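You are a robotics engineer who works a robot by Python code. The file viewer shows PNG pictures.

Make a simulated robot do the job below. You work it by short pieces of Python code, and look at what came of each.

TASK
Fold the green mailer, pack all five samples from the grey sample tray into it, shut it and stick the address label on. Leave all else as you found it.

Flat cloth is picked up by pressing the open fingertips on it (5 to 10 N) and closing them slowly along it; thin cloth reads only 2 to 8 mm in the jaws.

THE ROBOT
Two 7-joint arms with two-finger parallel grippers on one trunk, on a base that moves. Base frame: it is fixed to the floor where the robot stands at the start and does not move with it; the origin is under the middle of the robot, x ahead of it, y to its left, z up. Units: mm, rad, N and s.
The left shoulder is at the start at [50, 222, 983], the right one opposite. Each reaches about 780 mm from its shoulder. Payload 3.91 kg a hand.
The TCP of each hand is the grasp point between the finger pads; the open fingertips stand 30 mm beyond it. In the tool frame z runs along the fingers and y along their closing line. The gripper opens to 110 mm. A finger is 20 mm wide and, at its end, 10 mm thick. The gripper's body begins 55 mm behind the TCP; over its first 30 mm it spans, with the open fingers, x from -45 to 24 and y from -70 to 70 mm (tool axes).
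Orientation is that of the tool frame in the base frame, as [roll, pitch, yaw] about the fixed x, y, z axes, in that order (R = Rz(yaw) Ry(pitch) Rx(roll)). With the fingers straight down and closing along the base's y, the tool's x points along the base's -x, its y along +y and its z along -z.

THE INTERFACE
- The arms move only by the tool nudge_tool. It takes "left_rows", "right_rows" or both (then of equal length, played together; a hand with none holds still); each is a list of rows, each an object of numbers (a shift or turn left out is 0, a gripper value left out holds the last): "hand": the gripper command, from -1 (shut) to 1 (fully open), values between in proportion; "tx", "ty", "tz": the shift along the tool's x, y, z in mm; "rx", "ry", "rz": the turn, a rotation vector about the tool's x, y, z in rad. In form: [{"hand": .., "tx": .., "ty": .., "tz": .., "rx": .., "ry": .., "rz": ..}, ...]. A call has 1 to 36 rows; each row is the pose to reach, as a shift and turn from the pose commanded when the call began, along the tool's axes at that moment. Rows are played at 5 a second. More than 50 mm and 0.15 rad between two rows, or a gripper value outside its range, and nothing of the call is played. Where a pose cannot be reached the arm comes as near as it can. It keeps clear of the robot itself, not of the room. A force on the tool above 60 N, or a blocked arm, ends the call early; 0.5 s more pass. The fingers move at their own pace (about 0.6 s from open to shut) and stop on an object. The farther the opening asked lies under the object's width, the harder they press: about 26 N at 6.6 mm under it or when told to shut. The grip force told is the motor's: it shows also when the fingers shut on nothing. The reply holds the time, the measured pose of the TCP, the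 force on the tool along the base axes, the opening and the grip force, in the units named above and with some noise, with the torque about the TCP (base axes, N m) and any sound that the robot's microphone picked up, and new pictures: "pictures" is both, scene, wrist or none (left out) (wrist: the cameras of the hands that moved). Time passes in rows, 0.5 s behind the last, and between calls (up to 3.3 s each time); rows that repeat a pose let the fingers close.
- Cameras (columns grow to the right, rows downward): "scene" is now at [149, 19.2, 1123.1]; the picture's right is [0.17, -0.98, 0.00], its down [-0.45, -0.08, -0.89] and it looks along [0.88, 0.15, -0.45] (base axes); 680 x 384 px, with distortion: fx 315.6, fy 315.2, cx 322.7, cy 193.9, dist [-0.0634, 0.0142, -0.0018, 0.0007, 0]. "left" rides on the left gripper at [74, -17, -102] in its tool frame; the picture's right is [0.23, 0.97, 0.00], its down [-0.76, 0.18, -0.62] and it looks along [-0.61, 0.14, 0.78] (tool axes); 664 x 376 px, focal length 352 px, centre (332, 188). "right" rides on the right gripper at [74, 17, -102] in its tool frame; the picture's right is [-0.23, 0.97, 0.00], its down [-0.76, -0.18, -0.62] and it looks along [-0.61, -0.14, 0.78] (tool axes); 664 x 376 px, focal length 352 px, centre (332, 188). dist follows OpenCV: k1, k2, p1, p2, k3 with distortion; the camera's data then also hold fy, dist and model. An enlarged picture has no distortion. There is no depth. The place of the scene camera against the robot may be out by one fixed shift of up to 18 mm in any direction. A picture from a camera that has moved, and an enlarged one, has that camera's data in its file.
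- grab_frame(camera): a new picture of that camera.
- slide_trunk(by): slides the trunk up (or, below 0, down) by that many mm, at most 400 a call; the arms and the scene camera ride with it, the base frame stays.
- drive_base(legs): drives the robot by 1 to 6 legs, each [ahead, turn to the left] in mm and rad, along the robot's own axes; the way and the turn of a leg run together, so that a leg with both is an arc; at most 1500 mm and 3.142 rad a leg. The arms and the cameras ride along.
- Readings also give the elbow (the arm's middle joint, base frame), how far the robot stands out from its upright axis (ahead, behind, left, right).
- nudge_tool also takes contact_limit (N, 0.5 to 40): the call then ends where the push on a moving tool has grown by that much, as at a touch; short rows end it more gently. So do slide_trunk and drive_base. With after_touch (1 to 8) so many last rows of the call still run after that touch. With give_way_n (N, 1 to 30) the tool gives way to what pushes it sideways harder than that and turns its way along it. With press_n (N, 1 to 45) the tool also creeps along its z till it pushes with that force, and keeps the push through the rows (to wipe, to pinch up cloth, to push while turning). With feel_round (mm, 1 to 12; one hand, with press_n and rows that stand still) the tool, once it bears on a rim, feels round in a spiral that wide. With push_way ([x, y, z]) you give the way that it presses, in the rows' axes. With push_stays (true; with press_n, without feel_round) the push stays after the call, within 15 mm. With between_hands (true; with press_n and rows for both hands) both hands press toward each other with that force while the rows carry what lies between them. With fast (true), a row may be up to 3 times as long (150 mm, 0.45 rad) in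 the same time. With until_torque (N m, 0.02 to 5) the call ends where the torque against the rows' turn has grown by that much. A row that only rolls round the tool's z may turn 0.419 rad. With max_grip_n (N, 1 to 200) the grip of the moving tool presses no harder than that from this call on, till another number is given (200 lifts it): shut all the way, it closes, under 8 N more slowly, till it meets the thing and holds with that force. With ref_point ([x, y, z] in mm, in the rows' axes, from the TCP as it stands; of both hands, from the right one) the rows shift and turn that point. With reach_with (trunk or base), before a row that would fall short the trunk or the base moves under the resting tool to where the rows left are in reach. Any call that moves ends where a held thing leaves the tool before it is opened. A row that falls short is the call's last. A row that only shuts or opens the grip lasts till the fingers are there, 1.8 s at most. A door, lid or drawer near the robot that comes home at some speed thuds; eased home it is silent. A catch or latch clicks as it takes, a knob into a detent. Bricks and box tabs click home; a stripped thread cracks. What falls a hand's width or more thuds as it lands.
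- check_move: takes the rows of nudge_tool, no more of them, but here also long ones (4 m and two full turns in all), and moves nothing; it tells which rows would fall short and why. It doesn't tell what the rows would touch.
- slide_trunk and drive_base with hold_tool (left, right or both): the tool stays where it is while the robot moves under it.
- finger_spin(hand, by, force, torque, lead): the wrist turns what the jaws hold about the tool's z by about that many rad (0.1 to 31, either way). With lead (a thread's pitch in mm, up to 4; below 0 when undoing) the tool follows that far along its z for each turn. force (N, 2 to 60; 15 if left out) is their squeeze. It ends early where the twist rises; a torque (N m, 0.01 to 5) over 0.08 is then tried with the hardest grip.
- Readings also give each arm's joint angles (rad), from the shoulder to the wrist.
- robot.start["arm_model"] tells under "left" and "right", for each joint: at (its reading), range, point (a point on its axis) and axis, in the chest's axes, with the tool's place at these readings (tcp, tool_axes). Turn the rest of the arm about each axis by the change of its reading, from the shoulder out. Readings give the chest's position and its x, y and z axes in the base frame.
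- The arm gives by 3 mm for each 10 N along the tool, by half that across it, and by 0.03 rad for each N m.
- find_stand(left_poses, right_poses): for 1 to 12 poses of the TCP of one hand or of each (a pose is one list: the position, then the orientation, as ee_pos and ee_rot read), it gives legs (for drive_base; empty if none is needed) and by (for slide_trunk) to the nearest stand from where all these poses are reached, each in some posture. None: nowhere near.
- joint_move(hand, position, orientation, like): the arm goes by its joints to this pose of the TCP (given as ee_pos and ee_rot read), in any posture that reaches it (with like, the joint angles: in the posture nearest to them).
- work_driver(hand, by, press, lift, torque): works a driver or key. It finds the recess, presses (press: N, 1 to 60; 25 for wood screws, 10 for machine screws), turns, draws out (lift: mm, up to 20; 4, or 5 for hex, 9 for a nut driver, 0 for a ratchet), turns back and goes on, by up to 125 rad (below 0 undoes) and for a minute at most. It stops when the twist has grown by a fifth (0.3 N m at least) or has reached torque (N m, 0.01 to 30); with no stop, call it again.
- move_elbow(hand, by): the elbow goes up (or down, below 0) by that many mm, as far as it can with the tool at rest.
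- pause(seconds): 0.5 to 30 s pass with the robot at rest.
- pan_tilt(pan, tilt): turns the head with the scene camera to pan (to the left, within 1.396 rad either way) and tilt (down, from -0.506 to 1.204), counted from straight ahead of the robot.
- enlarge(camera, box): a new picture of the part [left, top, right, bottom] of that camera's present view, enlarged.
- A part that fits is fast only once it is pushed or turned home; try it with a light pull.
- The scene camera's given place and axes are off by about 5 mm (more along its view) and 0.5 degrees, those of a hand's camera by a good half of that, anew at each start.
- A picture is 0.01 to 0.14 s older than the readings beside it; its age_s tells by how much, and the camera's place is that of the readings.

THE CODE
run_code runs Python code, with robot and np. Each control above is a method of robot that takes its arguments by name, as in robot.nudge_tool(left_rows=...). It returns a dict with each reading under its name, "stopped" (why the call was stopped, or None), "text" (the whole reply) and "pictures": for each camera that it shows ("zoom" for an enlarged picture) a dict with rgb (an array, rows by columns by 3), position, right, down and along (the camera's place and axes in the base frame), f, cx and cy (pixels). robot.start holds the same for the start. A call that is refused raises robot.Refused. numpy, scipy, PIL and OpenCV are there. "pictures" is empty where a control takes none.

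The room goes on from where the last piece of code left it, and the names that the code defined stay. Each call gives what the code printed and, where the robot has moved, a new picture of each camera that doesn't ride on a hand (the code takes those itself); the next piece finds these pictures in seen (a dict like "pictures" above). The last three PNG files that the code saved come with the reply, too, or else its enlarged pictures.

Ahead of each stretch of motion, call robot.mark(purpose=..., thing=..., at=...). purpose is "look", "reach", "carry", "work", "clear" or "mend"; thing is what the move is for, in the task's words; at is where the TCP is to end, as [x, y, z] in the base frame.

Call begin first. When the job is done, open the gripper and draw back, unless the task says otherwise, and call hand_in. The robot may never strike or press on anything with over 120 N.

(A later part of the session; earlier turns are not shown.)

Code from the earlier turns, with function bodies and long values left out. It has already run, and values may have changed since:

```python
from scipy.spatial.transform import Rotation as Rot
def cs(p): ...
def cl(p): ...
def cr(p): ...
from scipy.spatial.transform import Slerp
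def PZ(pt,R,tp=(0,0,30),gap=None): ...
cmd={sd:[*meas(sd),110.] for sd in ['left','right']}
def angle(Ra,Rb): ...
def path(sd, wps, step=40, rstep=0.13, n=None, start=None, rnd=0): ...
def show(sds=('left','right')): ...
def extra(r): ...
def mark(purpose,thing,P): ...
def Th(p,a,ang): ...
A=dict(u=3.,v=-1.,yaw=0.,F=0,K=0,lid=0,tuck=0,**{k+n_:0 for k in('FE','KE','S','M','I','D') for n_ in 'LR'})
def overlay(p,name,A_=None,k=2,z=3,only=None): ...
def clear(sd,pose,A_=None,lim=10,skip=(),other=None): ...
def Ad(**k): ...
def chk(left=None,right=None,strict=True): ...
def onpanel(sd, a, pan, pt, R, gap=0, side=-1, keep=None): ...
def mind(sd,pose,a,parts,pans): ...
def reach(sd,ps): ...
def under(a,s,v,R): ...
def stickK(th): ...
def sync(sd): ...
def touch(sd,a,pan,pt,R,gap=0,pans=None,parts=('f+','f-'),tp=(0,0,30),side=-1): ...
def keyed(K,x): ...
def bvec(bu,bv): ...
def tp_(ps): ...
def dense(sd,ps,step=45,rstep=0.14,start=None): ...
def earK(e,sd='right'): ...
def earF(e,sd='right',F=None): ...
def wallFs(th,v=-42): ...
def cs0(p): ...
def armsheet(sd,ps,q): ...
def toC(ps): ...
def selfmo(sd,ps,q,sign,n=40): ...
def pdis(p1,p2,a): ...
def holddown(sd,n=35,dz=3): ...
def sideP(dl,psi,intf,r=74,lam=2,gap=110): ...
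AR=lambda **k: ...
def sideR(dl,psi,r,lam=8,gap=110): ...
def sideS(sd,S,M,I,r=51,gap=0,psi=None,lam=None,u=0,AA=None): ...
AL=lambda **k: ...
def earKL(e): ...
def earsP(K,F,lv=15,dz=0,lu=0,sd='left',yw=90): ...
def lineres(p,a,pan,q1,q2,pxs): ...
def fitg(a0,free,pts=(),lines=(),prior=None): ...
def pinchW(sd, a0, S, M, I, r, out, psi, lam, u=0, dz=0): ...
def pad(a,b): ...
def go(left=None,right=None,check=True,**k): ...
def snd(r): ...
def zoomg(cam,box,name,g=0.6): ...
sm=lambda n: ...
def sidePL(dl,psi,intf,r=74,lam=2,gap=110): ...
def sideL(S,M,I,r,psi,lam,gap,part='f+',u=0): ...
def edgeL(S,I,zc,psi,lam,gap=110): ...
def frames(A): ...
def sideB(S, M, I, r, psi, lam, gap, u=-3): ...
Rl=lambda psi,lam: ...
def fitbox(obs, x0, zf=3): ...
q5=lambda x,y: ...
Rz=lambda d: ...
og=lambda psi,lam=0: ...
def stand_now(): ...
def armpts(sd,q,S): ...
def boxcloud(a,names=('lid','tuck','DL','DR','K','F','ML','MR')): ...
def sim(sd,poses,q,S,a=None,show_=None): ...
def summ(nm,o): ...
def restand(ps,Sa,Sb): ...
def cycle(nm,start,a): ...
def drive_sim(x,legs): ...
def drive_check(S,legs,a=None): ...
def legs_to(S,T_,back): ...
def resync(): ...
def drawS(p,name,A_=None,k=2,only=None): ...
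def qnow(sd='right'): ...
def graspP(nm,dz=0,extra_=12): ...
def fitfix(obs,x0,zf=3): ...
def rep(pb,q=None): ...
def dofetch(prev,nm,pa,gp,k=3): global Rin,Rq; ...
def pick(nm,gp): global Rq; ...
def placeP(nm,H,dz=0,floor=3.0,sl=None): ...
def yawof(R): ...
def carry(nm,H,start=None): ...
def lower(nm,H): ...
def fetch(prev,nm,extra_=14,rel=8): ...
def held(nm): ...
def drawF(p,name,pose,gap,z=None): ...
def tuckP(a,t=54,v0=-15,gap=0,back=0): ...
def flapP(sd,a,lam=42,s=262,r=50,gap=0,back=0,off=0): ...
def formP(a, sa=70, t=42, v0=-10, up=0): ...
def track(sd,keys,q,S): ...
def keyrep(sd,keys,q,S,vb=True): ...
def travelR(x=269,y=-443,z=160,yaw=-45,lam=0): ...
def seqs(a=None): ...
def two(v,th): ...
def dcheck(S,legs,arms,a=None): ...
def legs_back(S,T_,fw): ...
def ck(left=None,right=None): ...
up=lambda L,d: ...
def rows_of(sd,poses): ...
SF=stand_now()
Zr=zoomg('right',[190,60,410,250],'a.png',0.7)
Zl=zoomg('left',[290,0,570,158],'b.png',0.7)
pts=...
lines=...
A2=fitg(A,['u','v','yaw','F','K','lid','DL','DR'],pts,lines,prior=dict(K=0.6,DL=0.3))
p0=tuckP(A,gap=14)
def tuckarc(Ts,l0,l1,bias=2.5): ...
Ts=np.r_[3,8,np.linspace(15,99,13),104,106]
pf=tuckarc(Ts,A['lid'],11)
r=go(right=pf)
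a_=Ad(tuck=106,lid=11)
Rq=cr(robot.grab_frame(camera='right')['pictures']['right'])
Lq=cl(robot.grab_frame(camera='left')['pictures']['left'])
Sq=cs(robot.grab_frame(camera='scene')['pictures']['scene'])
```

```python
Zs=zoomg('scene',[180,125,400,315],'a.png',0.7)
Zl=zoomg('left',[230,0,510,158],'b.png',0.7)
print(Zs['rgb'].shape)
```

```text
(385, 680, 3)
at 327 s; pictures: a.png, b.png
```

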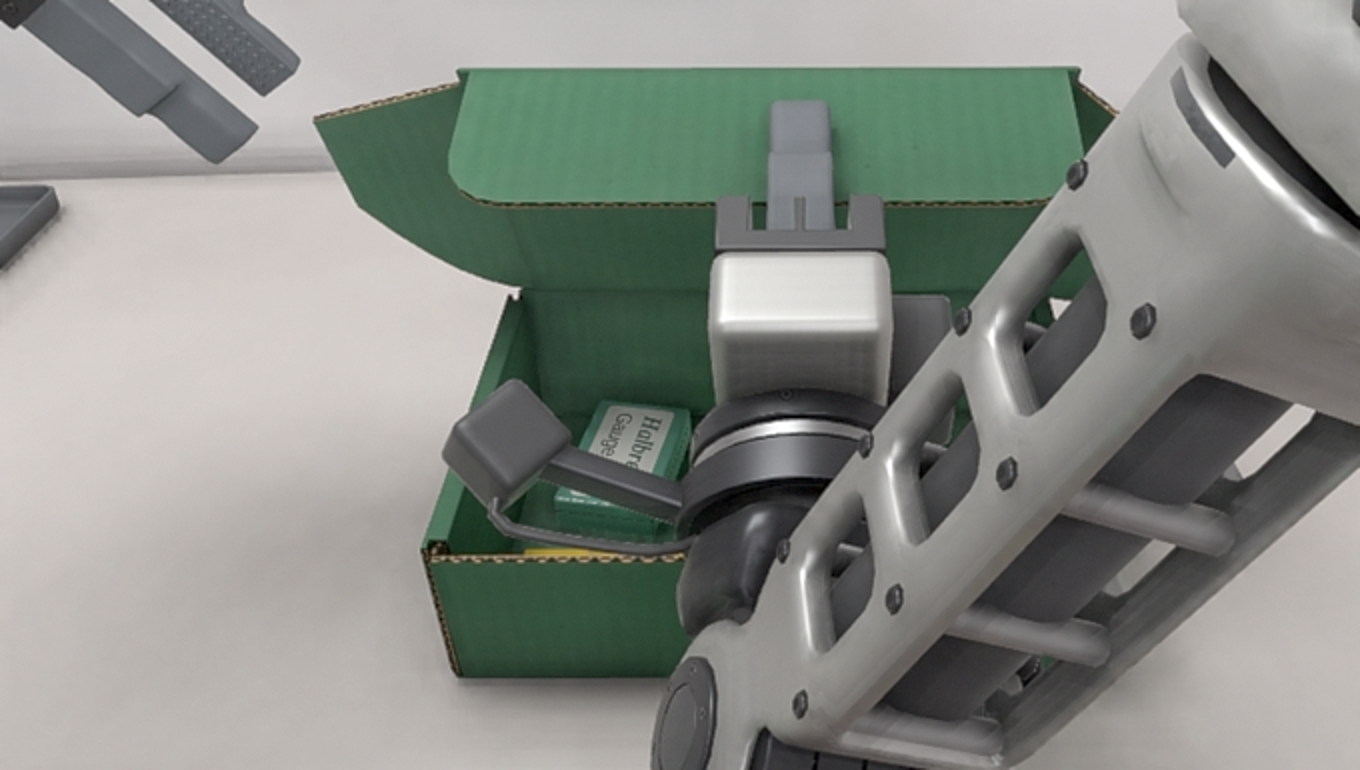

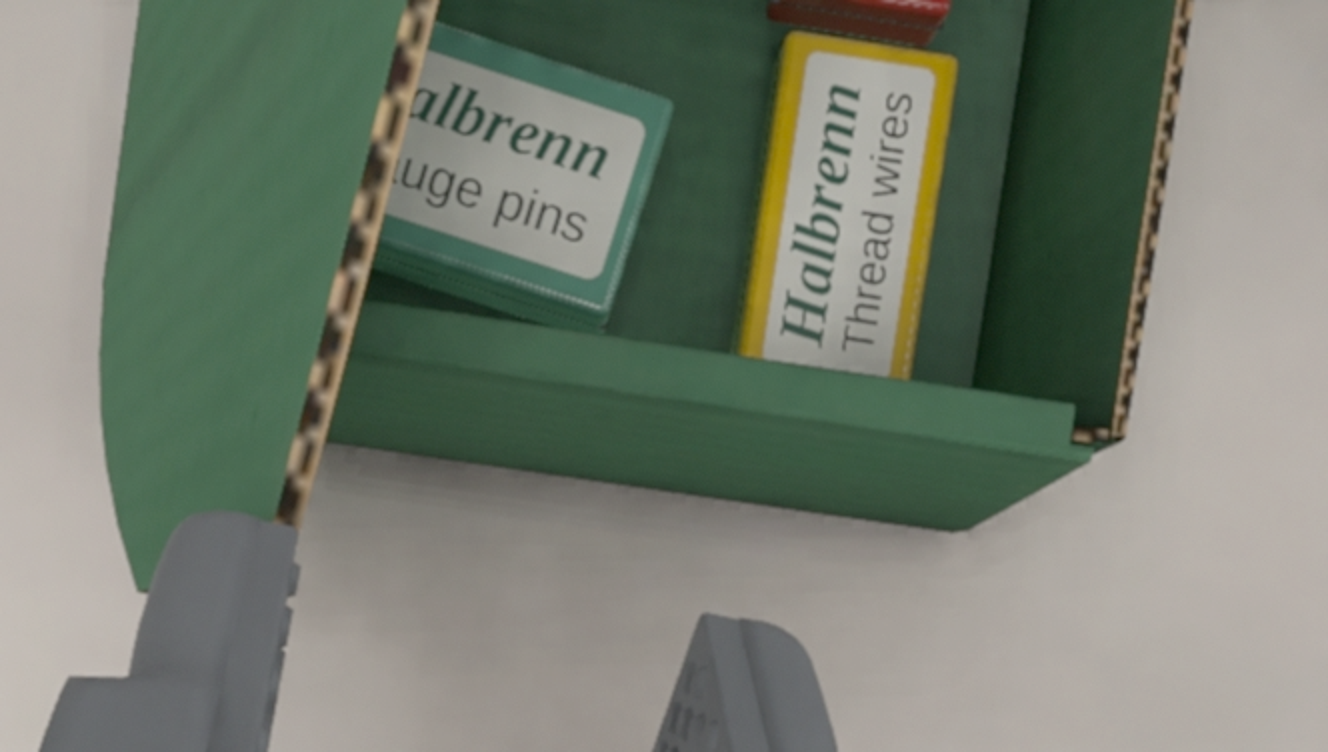

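```python
_frames0=frames
def frames(A_):
    T=_frames0(A_)
    if A_.get('pitch',0) or A_.get('dz',0):
        B0=T['base']; M=B0@Th([80,0,0],[0,1,0],A_.get('pitch',0))@np.linalg.inv(B0); M[2,3]+=A_.get('dz',0)
        T={k:M@v for k,v in T.items()}
    return T
a0=Ad(u=60,lid=30,tuck=85,pitch=0.01,dz=0.01)
pts=[(Zs,'F',(-150.5,122.5,1.5),(431,558)),(Zs,'F',(-78.5,122.5,0),(459,676)),(Zs,'DL',(275,177,1.5),(315,119)),(Zs,'DL',(216,177,3),(357,202)),(Zs,'lid',(304,114,1.5),(458,70)),(Zs,'lid',(304,-114,1.5),(1079,68)),(Zs,'lid',(151,114,3),(523,289)),
     (Zl,'F',(-150.5,122.5,1.5),(1118,437)),(Zl,'DL',(216,177,0),(139,589)),(Zl,'base',(-77,126,0),(965,531))]
lines=[(Zs,'tuck',(371,-90,1.5),(371,90,1.5),[(520,205),(1030,203)]),(Zl,'DL',(275,177,1.5),(297,114,1.5),[(424,3),(290,500)]),(Zl,'F',(-150.5,122,1.5),(-150.5,0,1.5),[(1186,5)]),(Zl,'base',(-77,116,3),(-77,0,3),[(1030,3),(975,385)]),(Zl,'base',(-77,126,0),(77,126,0),[(335,443)])]
a1=fitg(a0,['u','v','yaw','K','lid','tuck','pitch','dz'],pts,lines,prior=dict(K=0.6))
overlay(Zs,'a.png',a1); overlay(Zl,'b.png',a1)
print(robot.grab_frame(camera='scene')['text'][:50])
```

```text
{'u': 65.3, 'v': -87.8, 'yaw': 0.1, 'K': 86.1, 'lid': 27.4, 'tuck': 86.2, 'pitch': -2.0, 'dz': 10.1} res [ 2.8 -3.   5.2  0.3  2.7 -3.5  4.   1.8  3.4 -2.   3.4 -2.7  8.5  1.8  2.8  0.9 -2.   3.4 -4.8  2.4  0.3 -0.3 -1.1 -1.   0.6 -1.5 -2.6  5.1]
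taken
at 327 s; pictures: a.png, b.png
```

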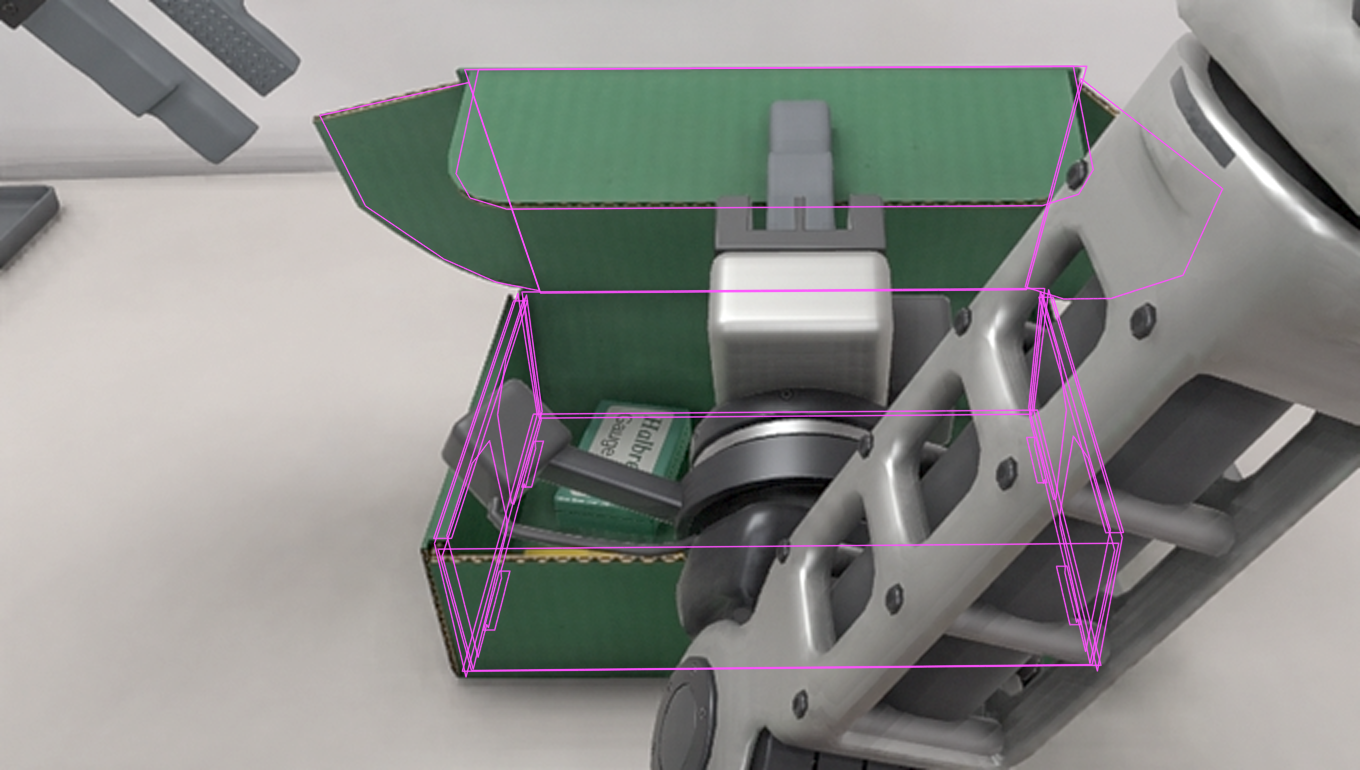

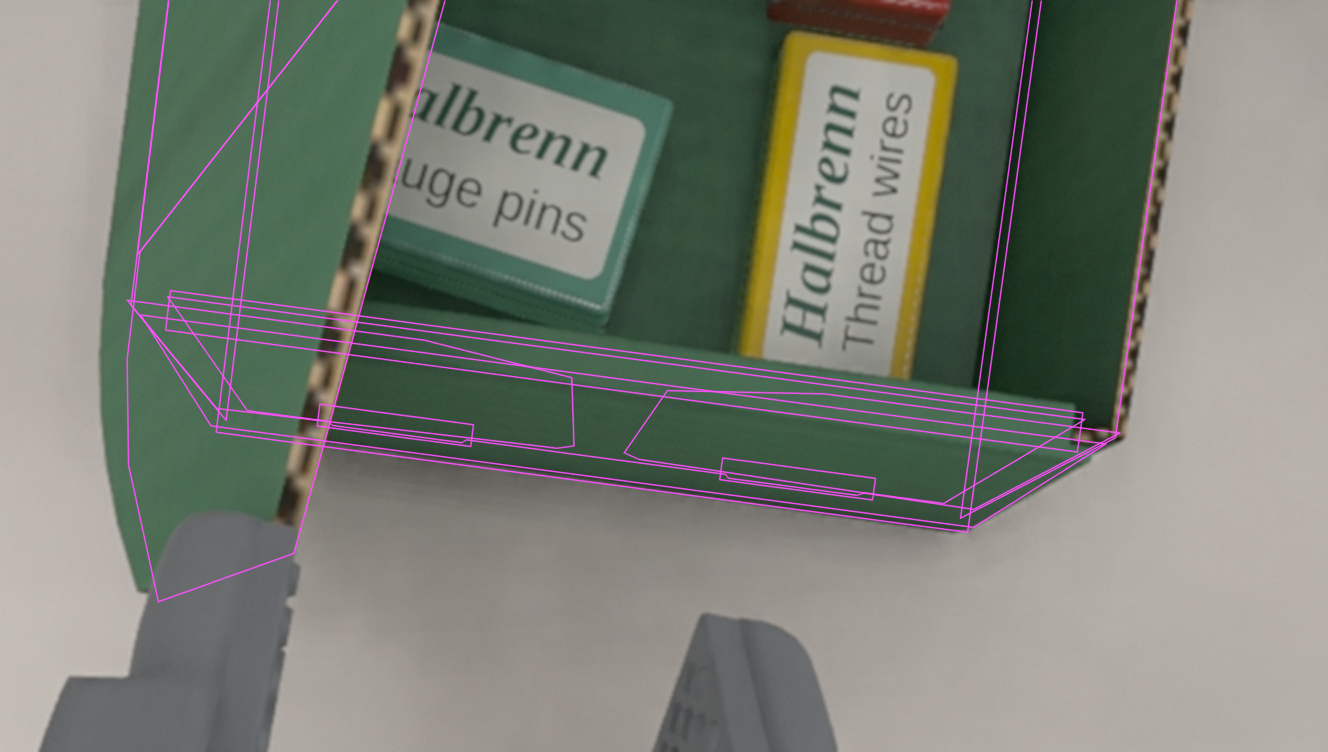

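```python
P0,R0_,_=cmd['right']; cr0=P0+R0_@[0,0,61]   # crease
af=Ad(u=63,v=-87.8,K=86,lid=15,tuck=54); Pf,Rf,_=tuckP(af); crf=Pf+Rf@[0,0,61]; crf[1]=cr0[1]; crf[2]-=0.5; print(cr0,crf,np.degrees(angle(R0_,Rf)))
sl=Slerp([0,1],Rot.from_matrix([R0_,Rf])); pu=[]
for f in np.array([.05,.14,.25,.37,.49,.61,.73,.84,.94,1]):
    R=sl(f).as_matrix(); c=cr0+(crf-cr0)*f; c[2]-=3*np.sin(np.pi*f); pu.append((c-R@[0,0,61],R,0))
mark('work','tuck flap of the mailer',pu[-1][0])
r=go(right=pu); print(r['right_wrist_torque'])
Lq=cl(robot.grab_frame(camera='left')['pictures']['left']); overlay(Lq,'b.png',af)
Zs=zoomg('scene',[180,100,460,315],'a.png',0.7); overlay(Zs,'a.png',af)
```

```text
[  83.  -102.4  223.6] [ 117.4 -102.4  223.5] 45.621386101308815
t 329.2 stopped: None []
 left: tip [ 72.6  98.2 209.5] cmd-meas [ 1.8  1.1 -0.2] ang 0.2 F [ 0.5 -0.4  0.1] gap 34.3 grip 0.0 elbow [-226.4  301.1  337.3]
 right: tip [  89.1 -101.7  237.9] cmd-meas [ 0.2 -0.9 -1.3] ang 0.2 F [-0.6 -0.2  3.6] gap 2.3 grip 26.1 elbow [-235.9 -330.3  454.2]
[-0.04, -0.11, -0.31]
at 329 s; pictures: scene, b.png, a.png
```

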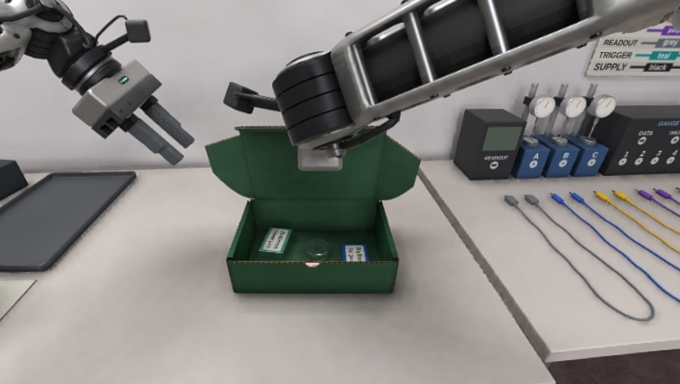

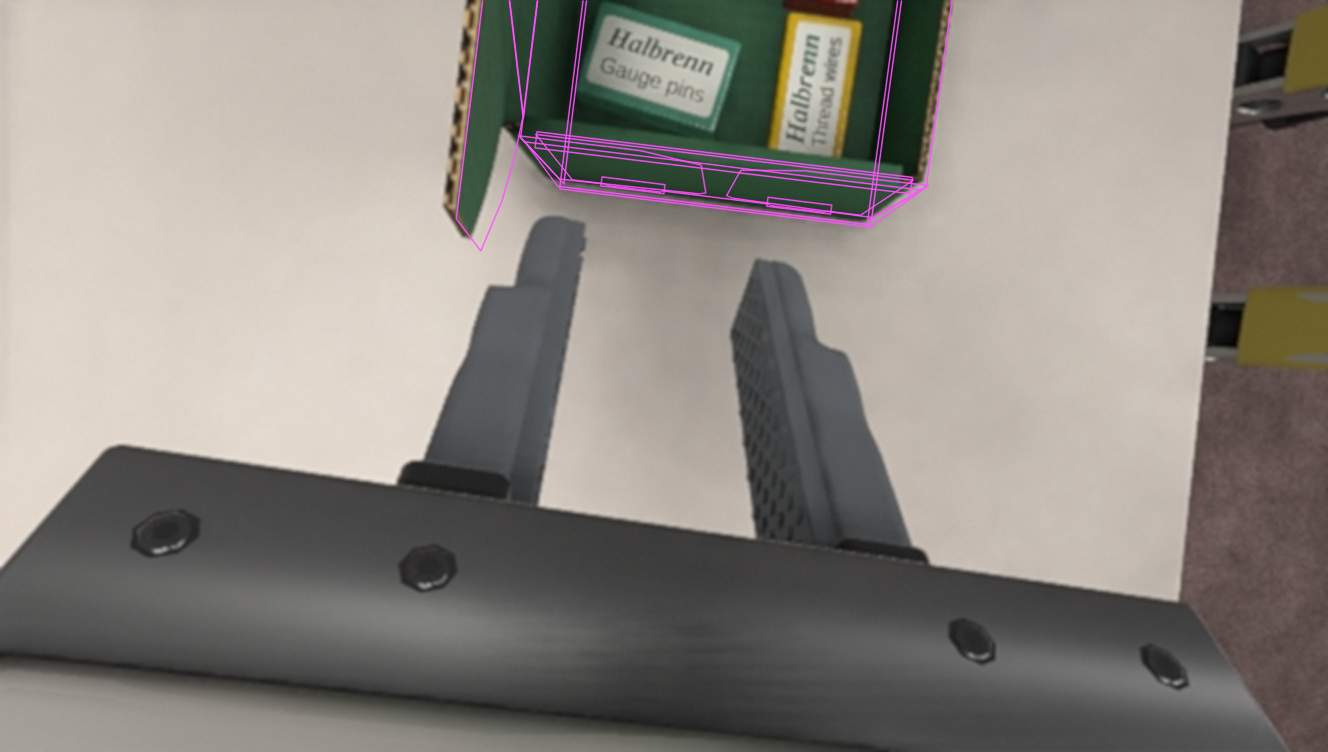

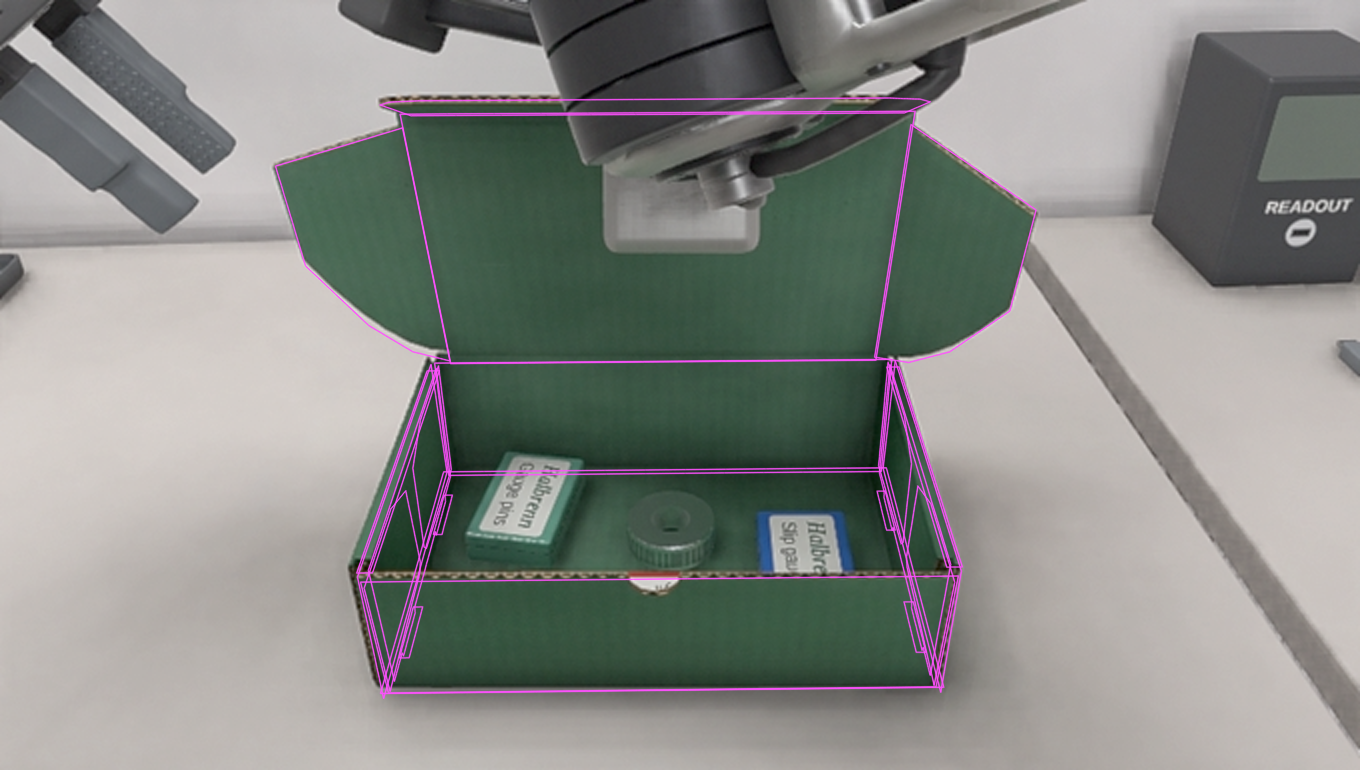

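```python
A.update(u=66,v=-88.3,yaw=0.0,K=85,lid=15.5,tuck=50,pitch=0,dz=0)
DX=57
sh=lambda p,d:(p[0]+np.array(d,float),p[1],p[2])
P0,R0_,_=cmd['right']; P0=P0+[0,0,1.3]
hvR=sh(flapP('right',A,gap=34,back=52),[-DX,0,0])
b1=(P0-R0_@[0,0,52],R0_,24)
pr=[(P0,R0_,24)]+path('right',[b1,PZ([5,-200,262],Slerp([0,1],Rot.from_matrix([R0_,hvR[1]]))(0.5).as_matrix(),gap=30),hvR],start=(P0,R0_,24),step=30,rnd=0.6)
print(len(pr),[(i,clear('right',p_,A,lim=12)) for i,p_ in enumerate(pr) if clear('right',p_,A,lim=12)])
for d in (0,20,40,57):
    print(d,clear('right',sh(hvR,[d,0,0]),A,lim=14),clear('left',sh(tuple(cmd['left']),[d,0,0]),A,lim=14))
ck(right=pr)
```

```text
12 [(0, ['f+-tuck 3']), (1, ['f+-tuck 4'])]
0 [] []
20 [] []
40 [] []
57 [] []
every row is in reach
at 329 s; pictures: scene
```

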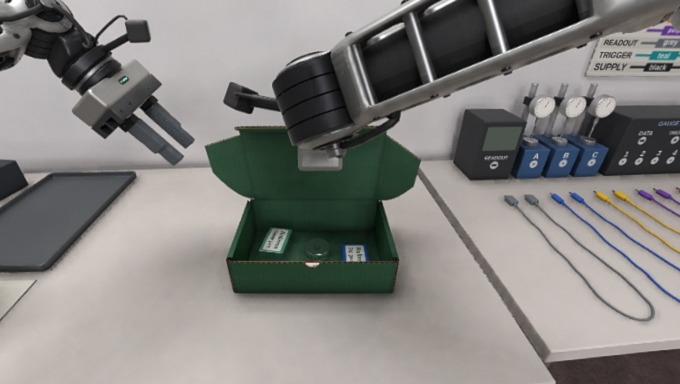

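```python
pr=[(P,R,max(g,32)) for P,R,g in pr]
mark('reach','right dust flap of the mailer',flapP('right',A)[0])
r=go(right=pr,quiet=True)
print(drive_check(SF,[[DX,0.0]]))
if not r['stopped']:
    mark('mend','green mailer (slid back)',flapP('right',A,back=52)[0])
    st=robot.drive_base(legs=[[DX,0.0]]); print(st['stopped'],extra(st))
    HD=st['robot x, y, heading'][2]; resync(); SF=stand_now(); print(SF); show()
    Rq=cr(robot.grab_frame(camera='right')['pictures']['right']); overlay(Rq,'a.png',A)
    Lq=cl(robot.grab_frame(camera='left')['pictures']['left']); overlay(Lq,'b.png',A)
    Zs=zoomg('scene',[170,90,470,330],'c.png',0.7); overlay(Zs,'c.png',A)
```

```text
({'left': array([103.,  23.]), 'right': array([635.,  26.])}, array([-450.8,  -94.9,   -0.4]))
None []
(np.float64(-451.2932359331883), np.float64(-94.12569297249787), np.float64(-0.446674587049138), np.float64(258.0999999999999))
 left: tip [129.   97.4 209.7] cmd-meas [-0.1 -0.2  0.2] ang 0.0 F [ 0.3  0.4 -0.4] gap 34.3 grip 0.1 elbow [-169.1  297.9  338.6]
 right: tip [  86.  -261.4  203.4] cmd-meas [-0.  -0.2 -0.2] ang 0.0 F [0.  0.4 0.5] gap 34.1 grip 0.0 elbow [-243.3 -549.9  363.5]
at 333 s; pictures: scene, a.png, b.png, c.png
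```

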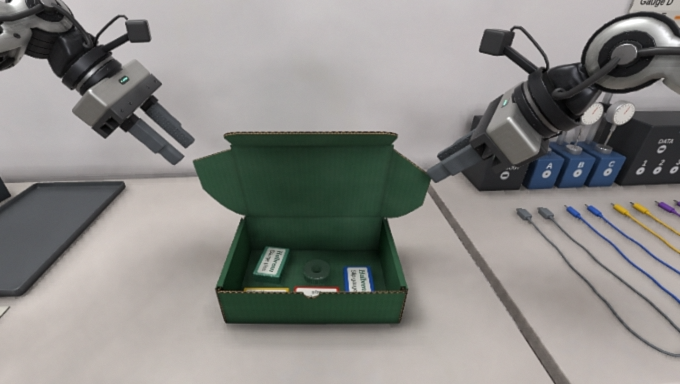

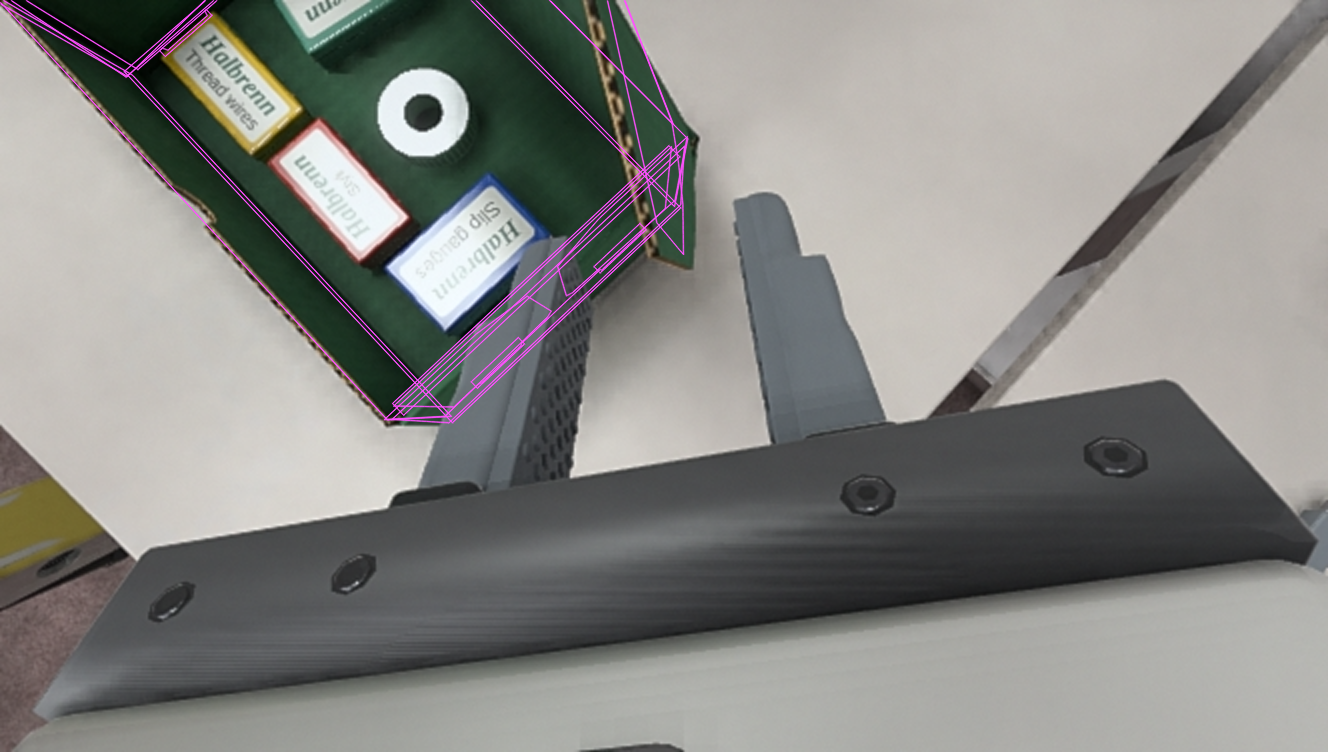

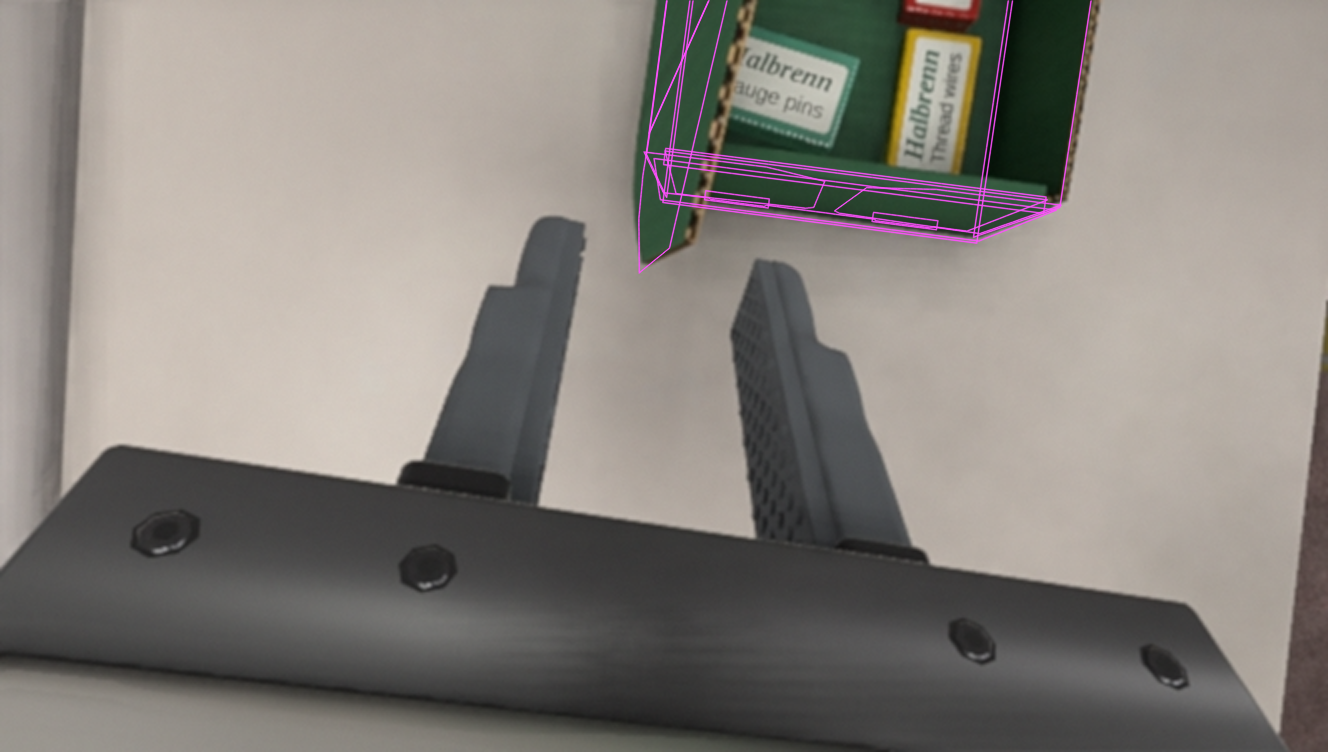

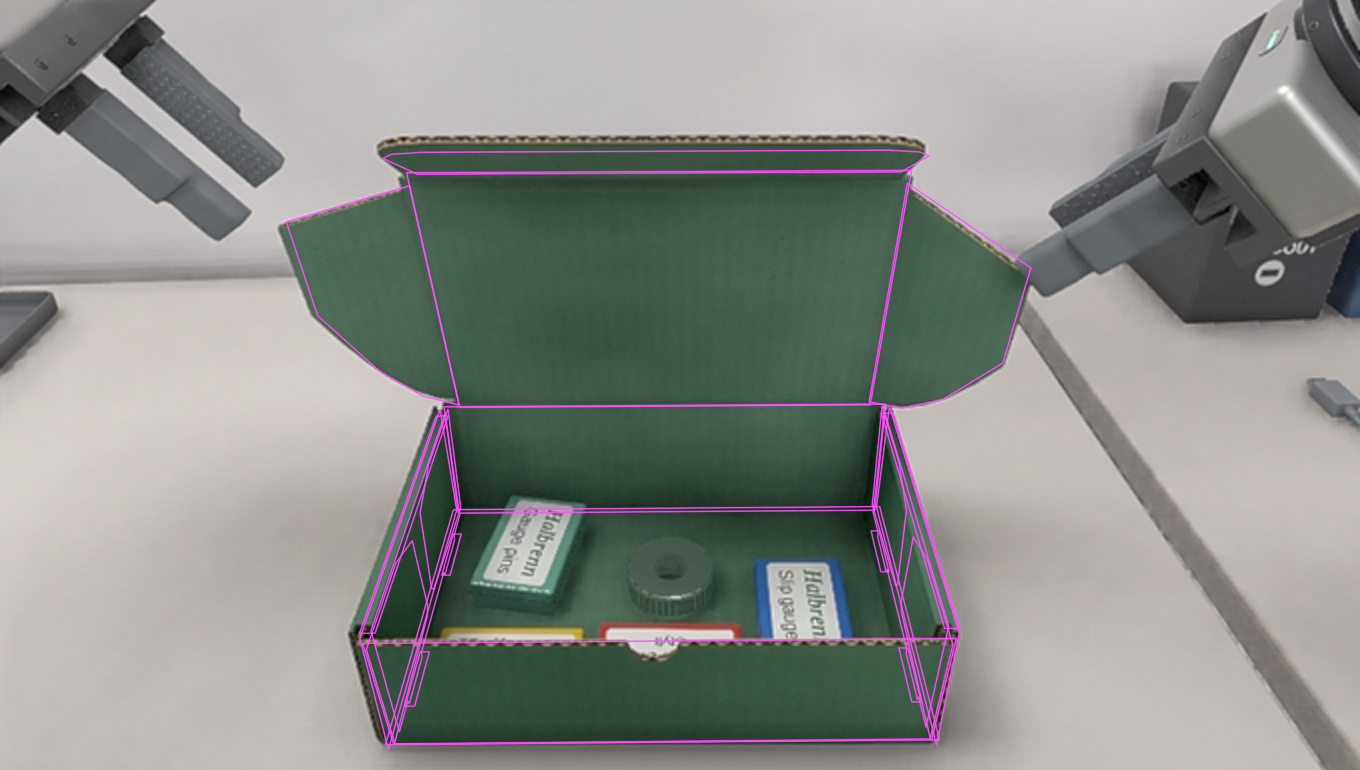

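```python
pts=[(Rq,'DR',(275,-177,1.5),(652,257)),(Rq,'DR',(216,-177,1.5),(690,267)),(Rq,'F',(-150.5,-122.5,1.5),(386,425)),(Rq,'K',(151,-122.5,0),(699,137)),
     (Lq,'DL',(275,177,1.5),(692,242)),(Lq,'DL',(216,177,1.5),(644,265)),(Lq,'F',(-150.5,122.5,1.5),(1066,201))]
lines=[(Rq,'DR',(275,-177,1.5),(297,-114,1.5),[(590,3),(620,130)]),(Lq,'DL',(275,177,1.5),(297,114,1.5),[(750,3),(720,128)]),(Lq,'F',(-150.5,122,1.5),(-150.5,0,1.5),[(1099,3)]),(Rq,'F',(-150.5,-122,1.5),(-150.5,122,1.5),[(5,5),(180,190),(300,328)])]
a1=fitg(A,['u','v','yaw','K','lid','DL','DR'],pts,lines,prior=dict(K=0.4,DL=0.1))
a2=fitg(a1,['u','v','yaw','lid','tuck'],[(Zs,'F',(-150.5,122.5,1.5),(357,640)),(Zs,'F',(-150.5,-122.5,1.5),(955,641)),(Zs,'DL',(275,177,1.5),(279,227)),(Zs,'DR',(275,-177,1.5),(1028,272)),(Zs,'lid',(304,114,1.5),(399,178)),(Zs,'lid',(304,-114,1.5),(912,175)),(Zs,'lid',(151,114,3),(453,404)),(Zs,'lid',(151,-114,3),(872,404))],[(Zs,'tuck',(371,-90,1.5),(371,90,1.5),[(430,139),(880,140)])])
overlay(Rq,'a.png',a1); overlay(Lq,'b.png',a1)
```

```text
{'u': 66.4, 'v': -90.9, 'yaw': -0.3, 'K': 83.7, 'lid': 20.7, 'DL': -1.8, 'DR': 33.4} res [ 0.  -2.3 -0.8  0.2  0.5  0.7  0.5 -0.   0.2 -1.5 -0.1 -0.7 -2.4  0.4  0.7 -0.4 -0.9 -0.1  3.3  1.3  3.4  1.1]
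{'u': 66.6, 'v': -86.7, 'yaw': -0.1, 'lid': 19.4, 'tuck': 42.2} res [ 0.3  2.2 -1.4 -0.2  1.1 -0.4  0.7  1.2  1.3 -0.2 -1.5  0.3  2.3  0.3 -2.7 -0.7  0.7 -0.7]
at 333 s; pictures: a.png, b.png
```

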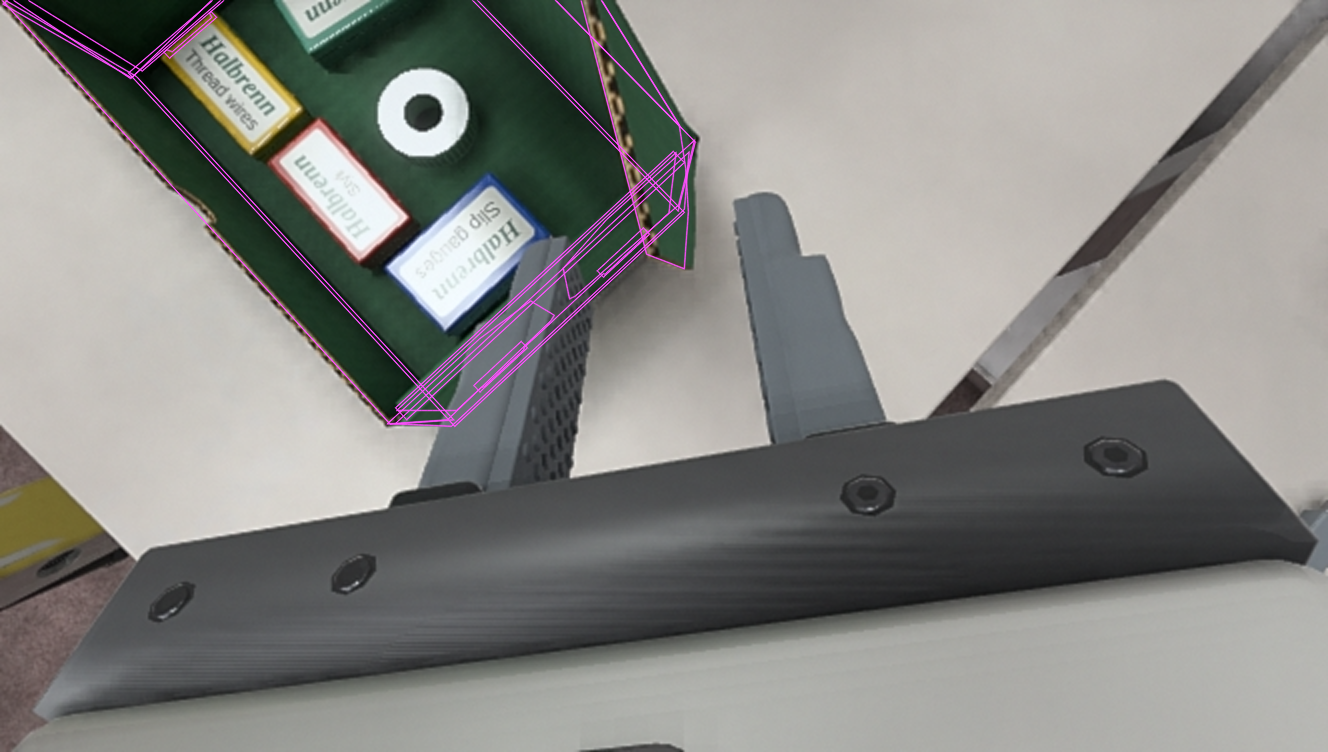

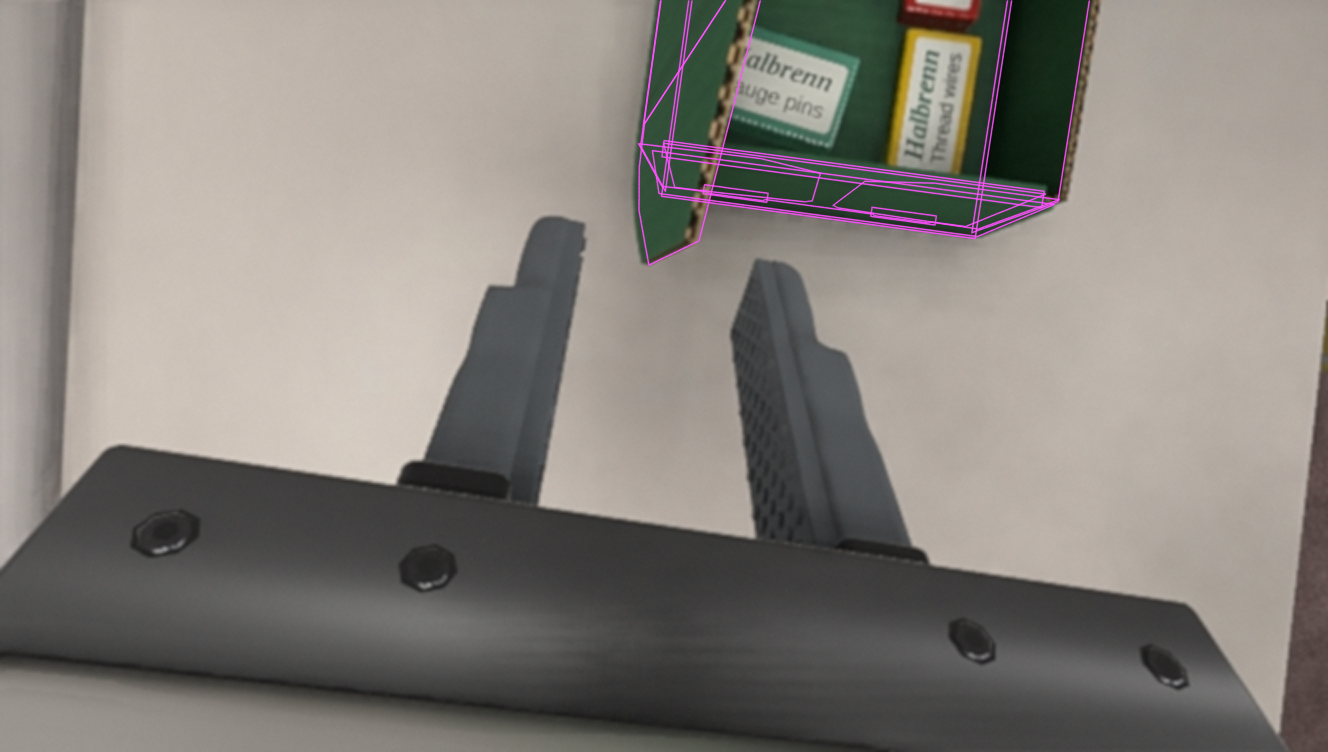

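```python
A.update(a1); A.update(v=-90.2,tuck=42,lid=20.2,K=84)
def flapseq(states,bias=1.5):
    out={'left':[],'right':[]}
    for a in states:
        for sd in out:
            P,R,g=flapP(sd,a); out[sd].append((P-frames(a)['lid'][:3,0]*bias,R,0))
    return out['left'],out['right']
fs=np.r_[0.03,0.09,np.linspace(0.17,0.92,10),0.975,1]
S2=[Ad(DL=A['DL']+(97-A['DL'])*f,DR=A['DR']+(97-A['DR'])*f,lid=A['lid']+(12-A['lid'])*min(f/0.35,1)) for f in fs]
S3=[Ad(DL=D,DR=D,lid=l) for l,D in zip([15,20,26,32,38,43,46,47],[97,97,96,95,94,93,92,92])]
pinL=path('left',[flapP('left',A,gap=28,back=26),flapP('left',A,gap=14)],n=4); pinR=path('right',[flapP('right',A,gap=28,back=26),flapP('right',A,gap=14)],n=4)
l2,r2=flapseq(S2); l3,r3=flapseq(S3)
ck(left=pinL+l2+l3,right=pinR+r2+r3)
for a,pl_,pr_ in list(zip(S2+S3,l2+l3,r2+r3))[::3]:
    print(round(a['DL']),round(a['lid']),clear('left',pl_,a,lim=15,skip=(('f+','DL'),('f-','DL')),other=pr_),clear('right',pr_,a,lim=15,skip=(('f+','DR'),('f-','DR'))))
for sd,ps in (('left',pinL+l2+l3),('right',pinR+r2+r3)): summ(sd,sim(sd,ps,np.array(st[sd+'_joint angles']),SF))
```

```text
every row is in reach
1 19 [] []
23 14 [] []
48 12 [] []
73 12 [] []
95 12 [] []
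97 20 [] []
94 38 [] []
92 47 [] []
left       err   1.5 sheet   95 box   78 hbox    0 lim 0.02 zmin  120 elbow [-146.  185.  405.] q [2.15, 0.24, -2.55, 2.28, -2.84, 1.49, 2.56]
right      err   0.2 sheet  514 box   78 hbox    0 lim 0.04 zmin  119 elbow [-148. -360.  407.] q [2.15, 0.18, -2.53, 2.25, -2.8, 1.5, 2.58]
at 333 s; pictures: scene
```

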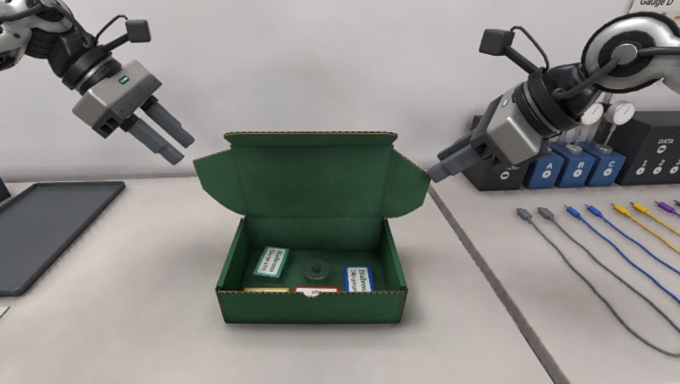

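```python
mark('reach','dust flaps of the mailer',pinR[-1][0])
r=go(left=pinL+[(*pinL[-1][:2],0)],right=pinR+[(*pinR[-1][:2],0)])
print(r['left_wrist_torque'],r['right_wrist_torque'])
Zs=zoomg('scene',[170,90,470,330],'c.png',0.7); overlay(Zs,'c.png',A)
```

```text
t 335.0 stopped: None []
 left: tip [131.4  65.2 168.4] cmd-meas [-0.9 -0.3  0.6] ang 0.1 F [1.4 0.3 0.7] gap 2.2 grip 26.4 elbow [-171.1  306.6  325.2]
 right: tip [ 105.1 -240.3  162.8] cmd-meas [0.3 1.1 0.4] ang 0.3 F [-0.4  0.2  0.2] gap 2.2 grip 26.3 elbow [-222.4 -536.6  355.7]
[-0.02, -0.02, 0.09] [0.07, 0.0, -0.01]
at 335 s; pictures: scene, c.png
```

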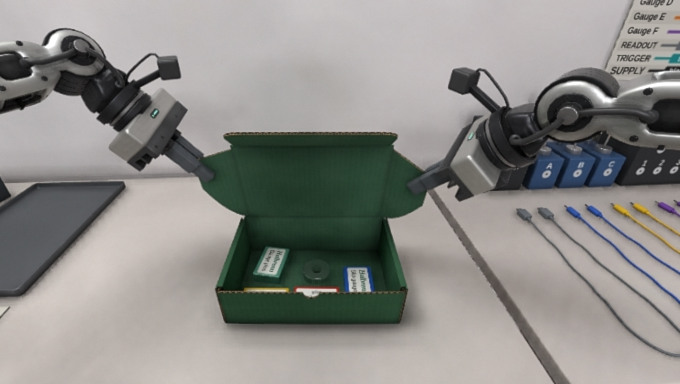

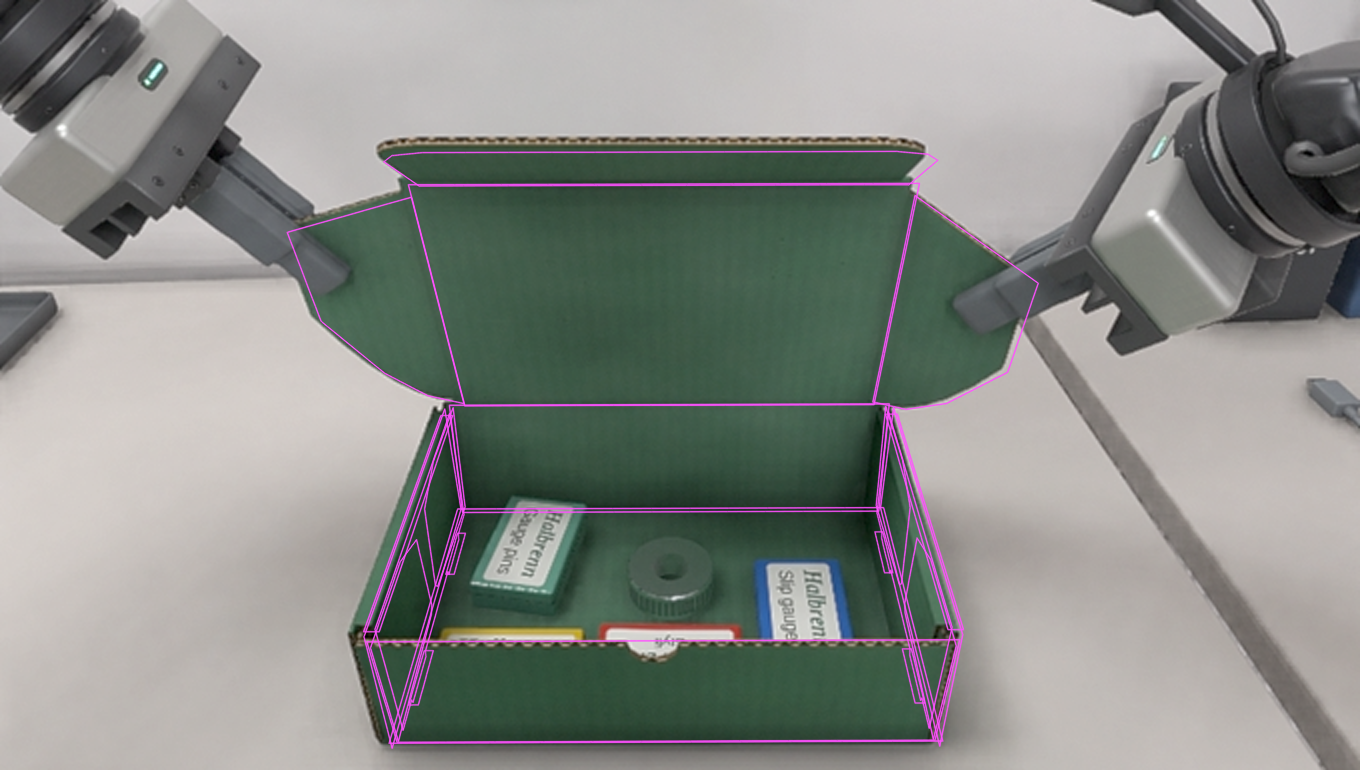

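```python
mark('work','dust flaps of the mailer',r2[-1][0])
r=go(left=l2,right=r2); print(r['left_wrist_torque'],r['right_wrist_torque'])
a_=S2[-1]
Rq=cr(robot.grab_frame(camera='right')['pictures']['right']); overlay(Rq,'a.png',a_)
Lq=cl(robot.grab_frame(camera='left')['pictures']['left']); overlay(Lq,'b.png',a_)
Zs=zoomg('scene',[170,90,470,330],'c.png',0.7); overlay(Zs,'c.png',a_)
```

```text
t 338.1 stopped: None []
 left: tip [101.8  20.  166.8] cmd-meas [ 0.4 -1.6 -1.1] ang 0.8 F [-0.8 -0.1  3.4] gap 2.2 grip 25.6 elbow [-178.   238.9  421.4]
 right: tip [  99.6 -200.1  166.1] cmd-meas [ 1.3  0.8 -0.6] ang 0.3 F [ 1.7 -0.5  1.9] gap 2.1 grip 26.7 elbow [-173.8 -420.8  419.2]
[0.06, -0.19, -0.07] [0.04, -0.26, 0.07]
at 338 s; pictures: scene, a.png, b.png, c.png
```

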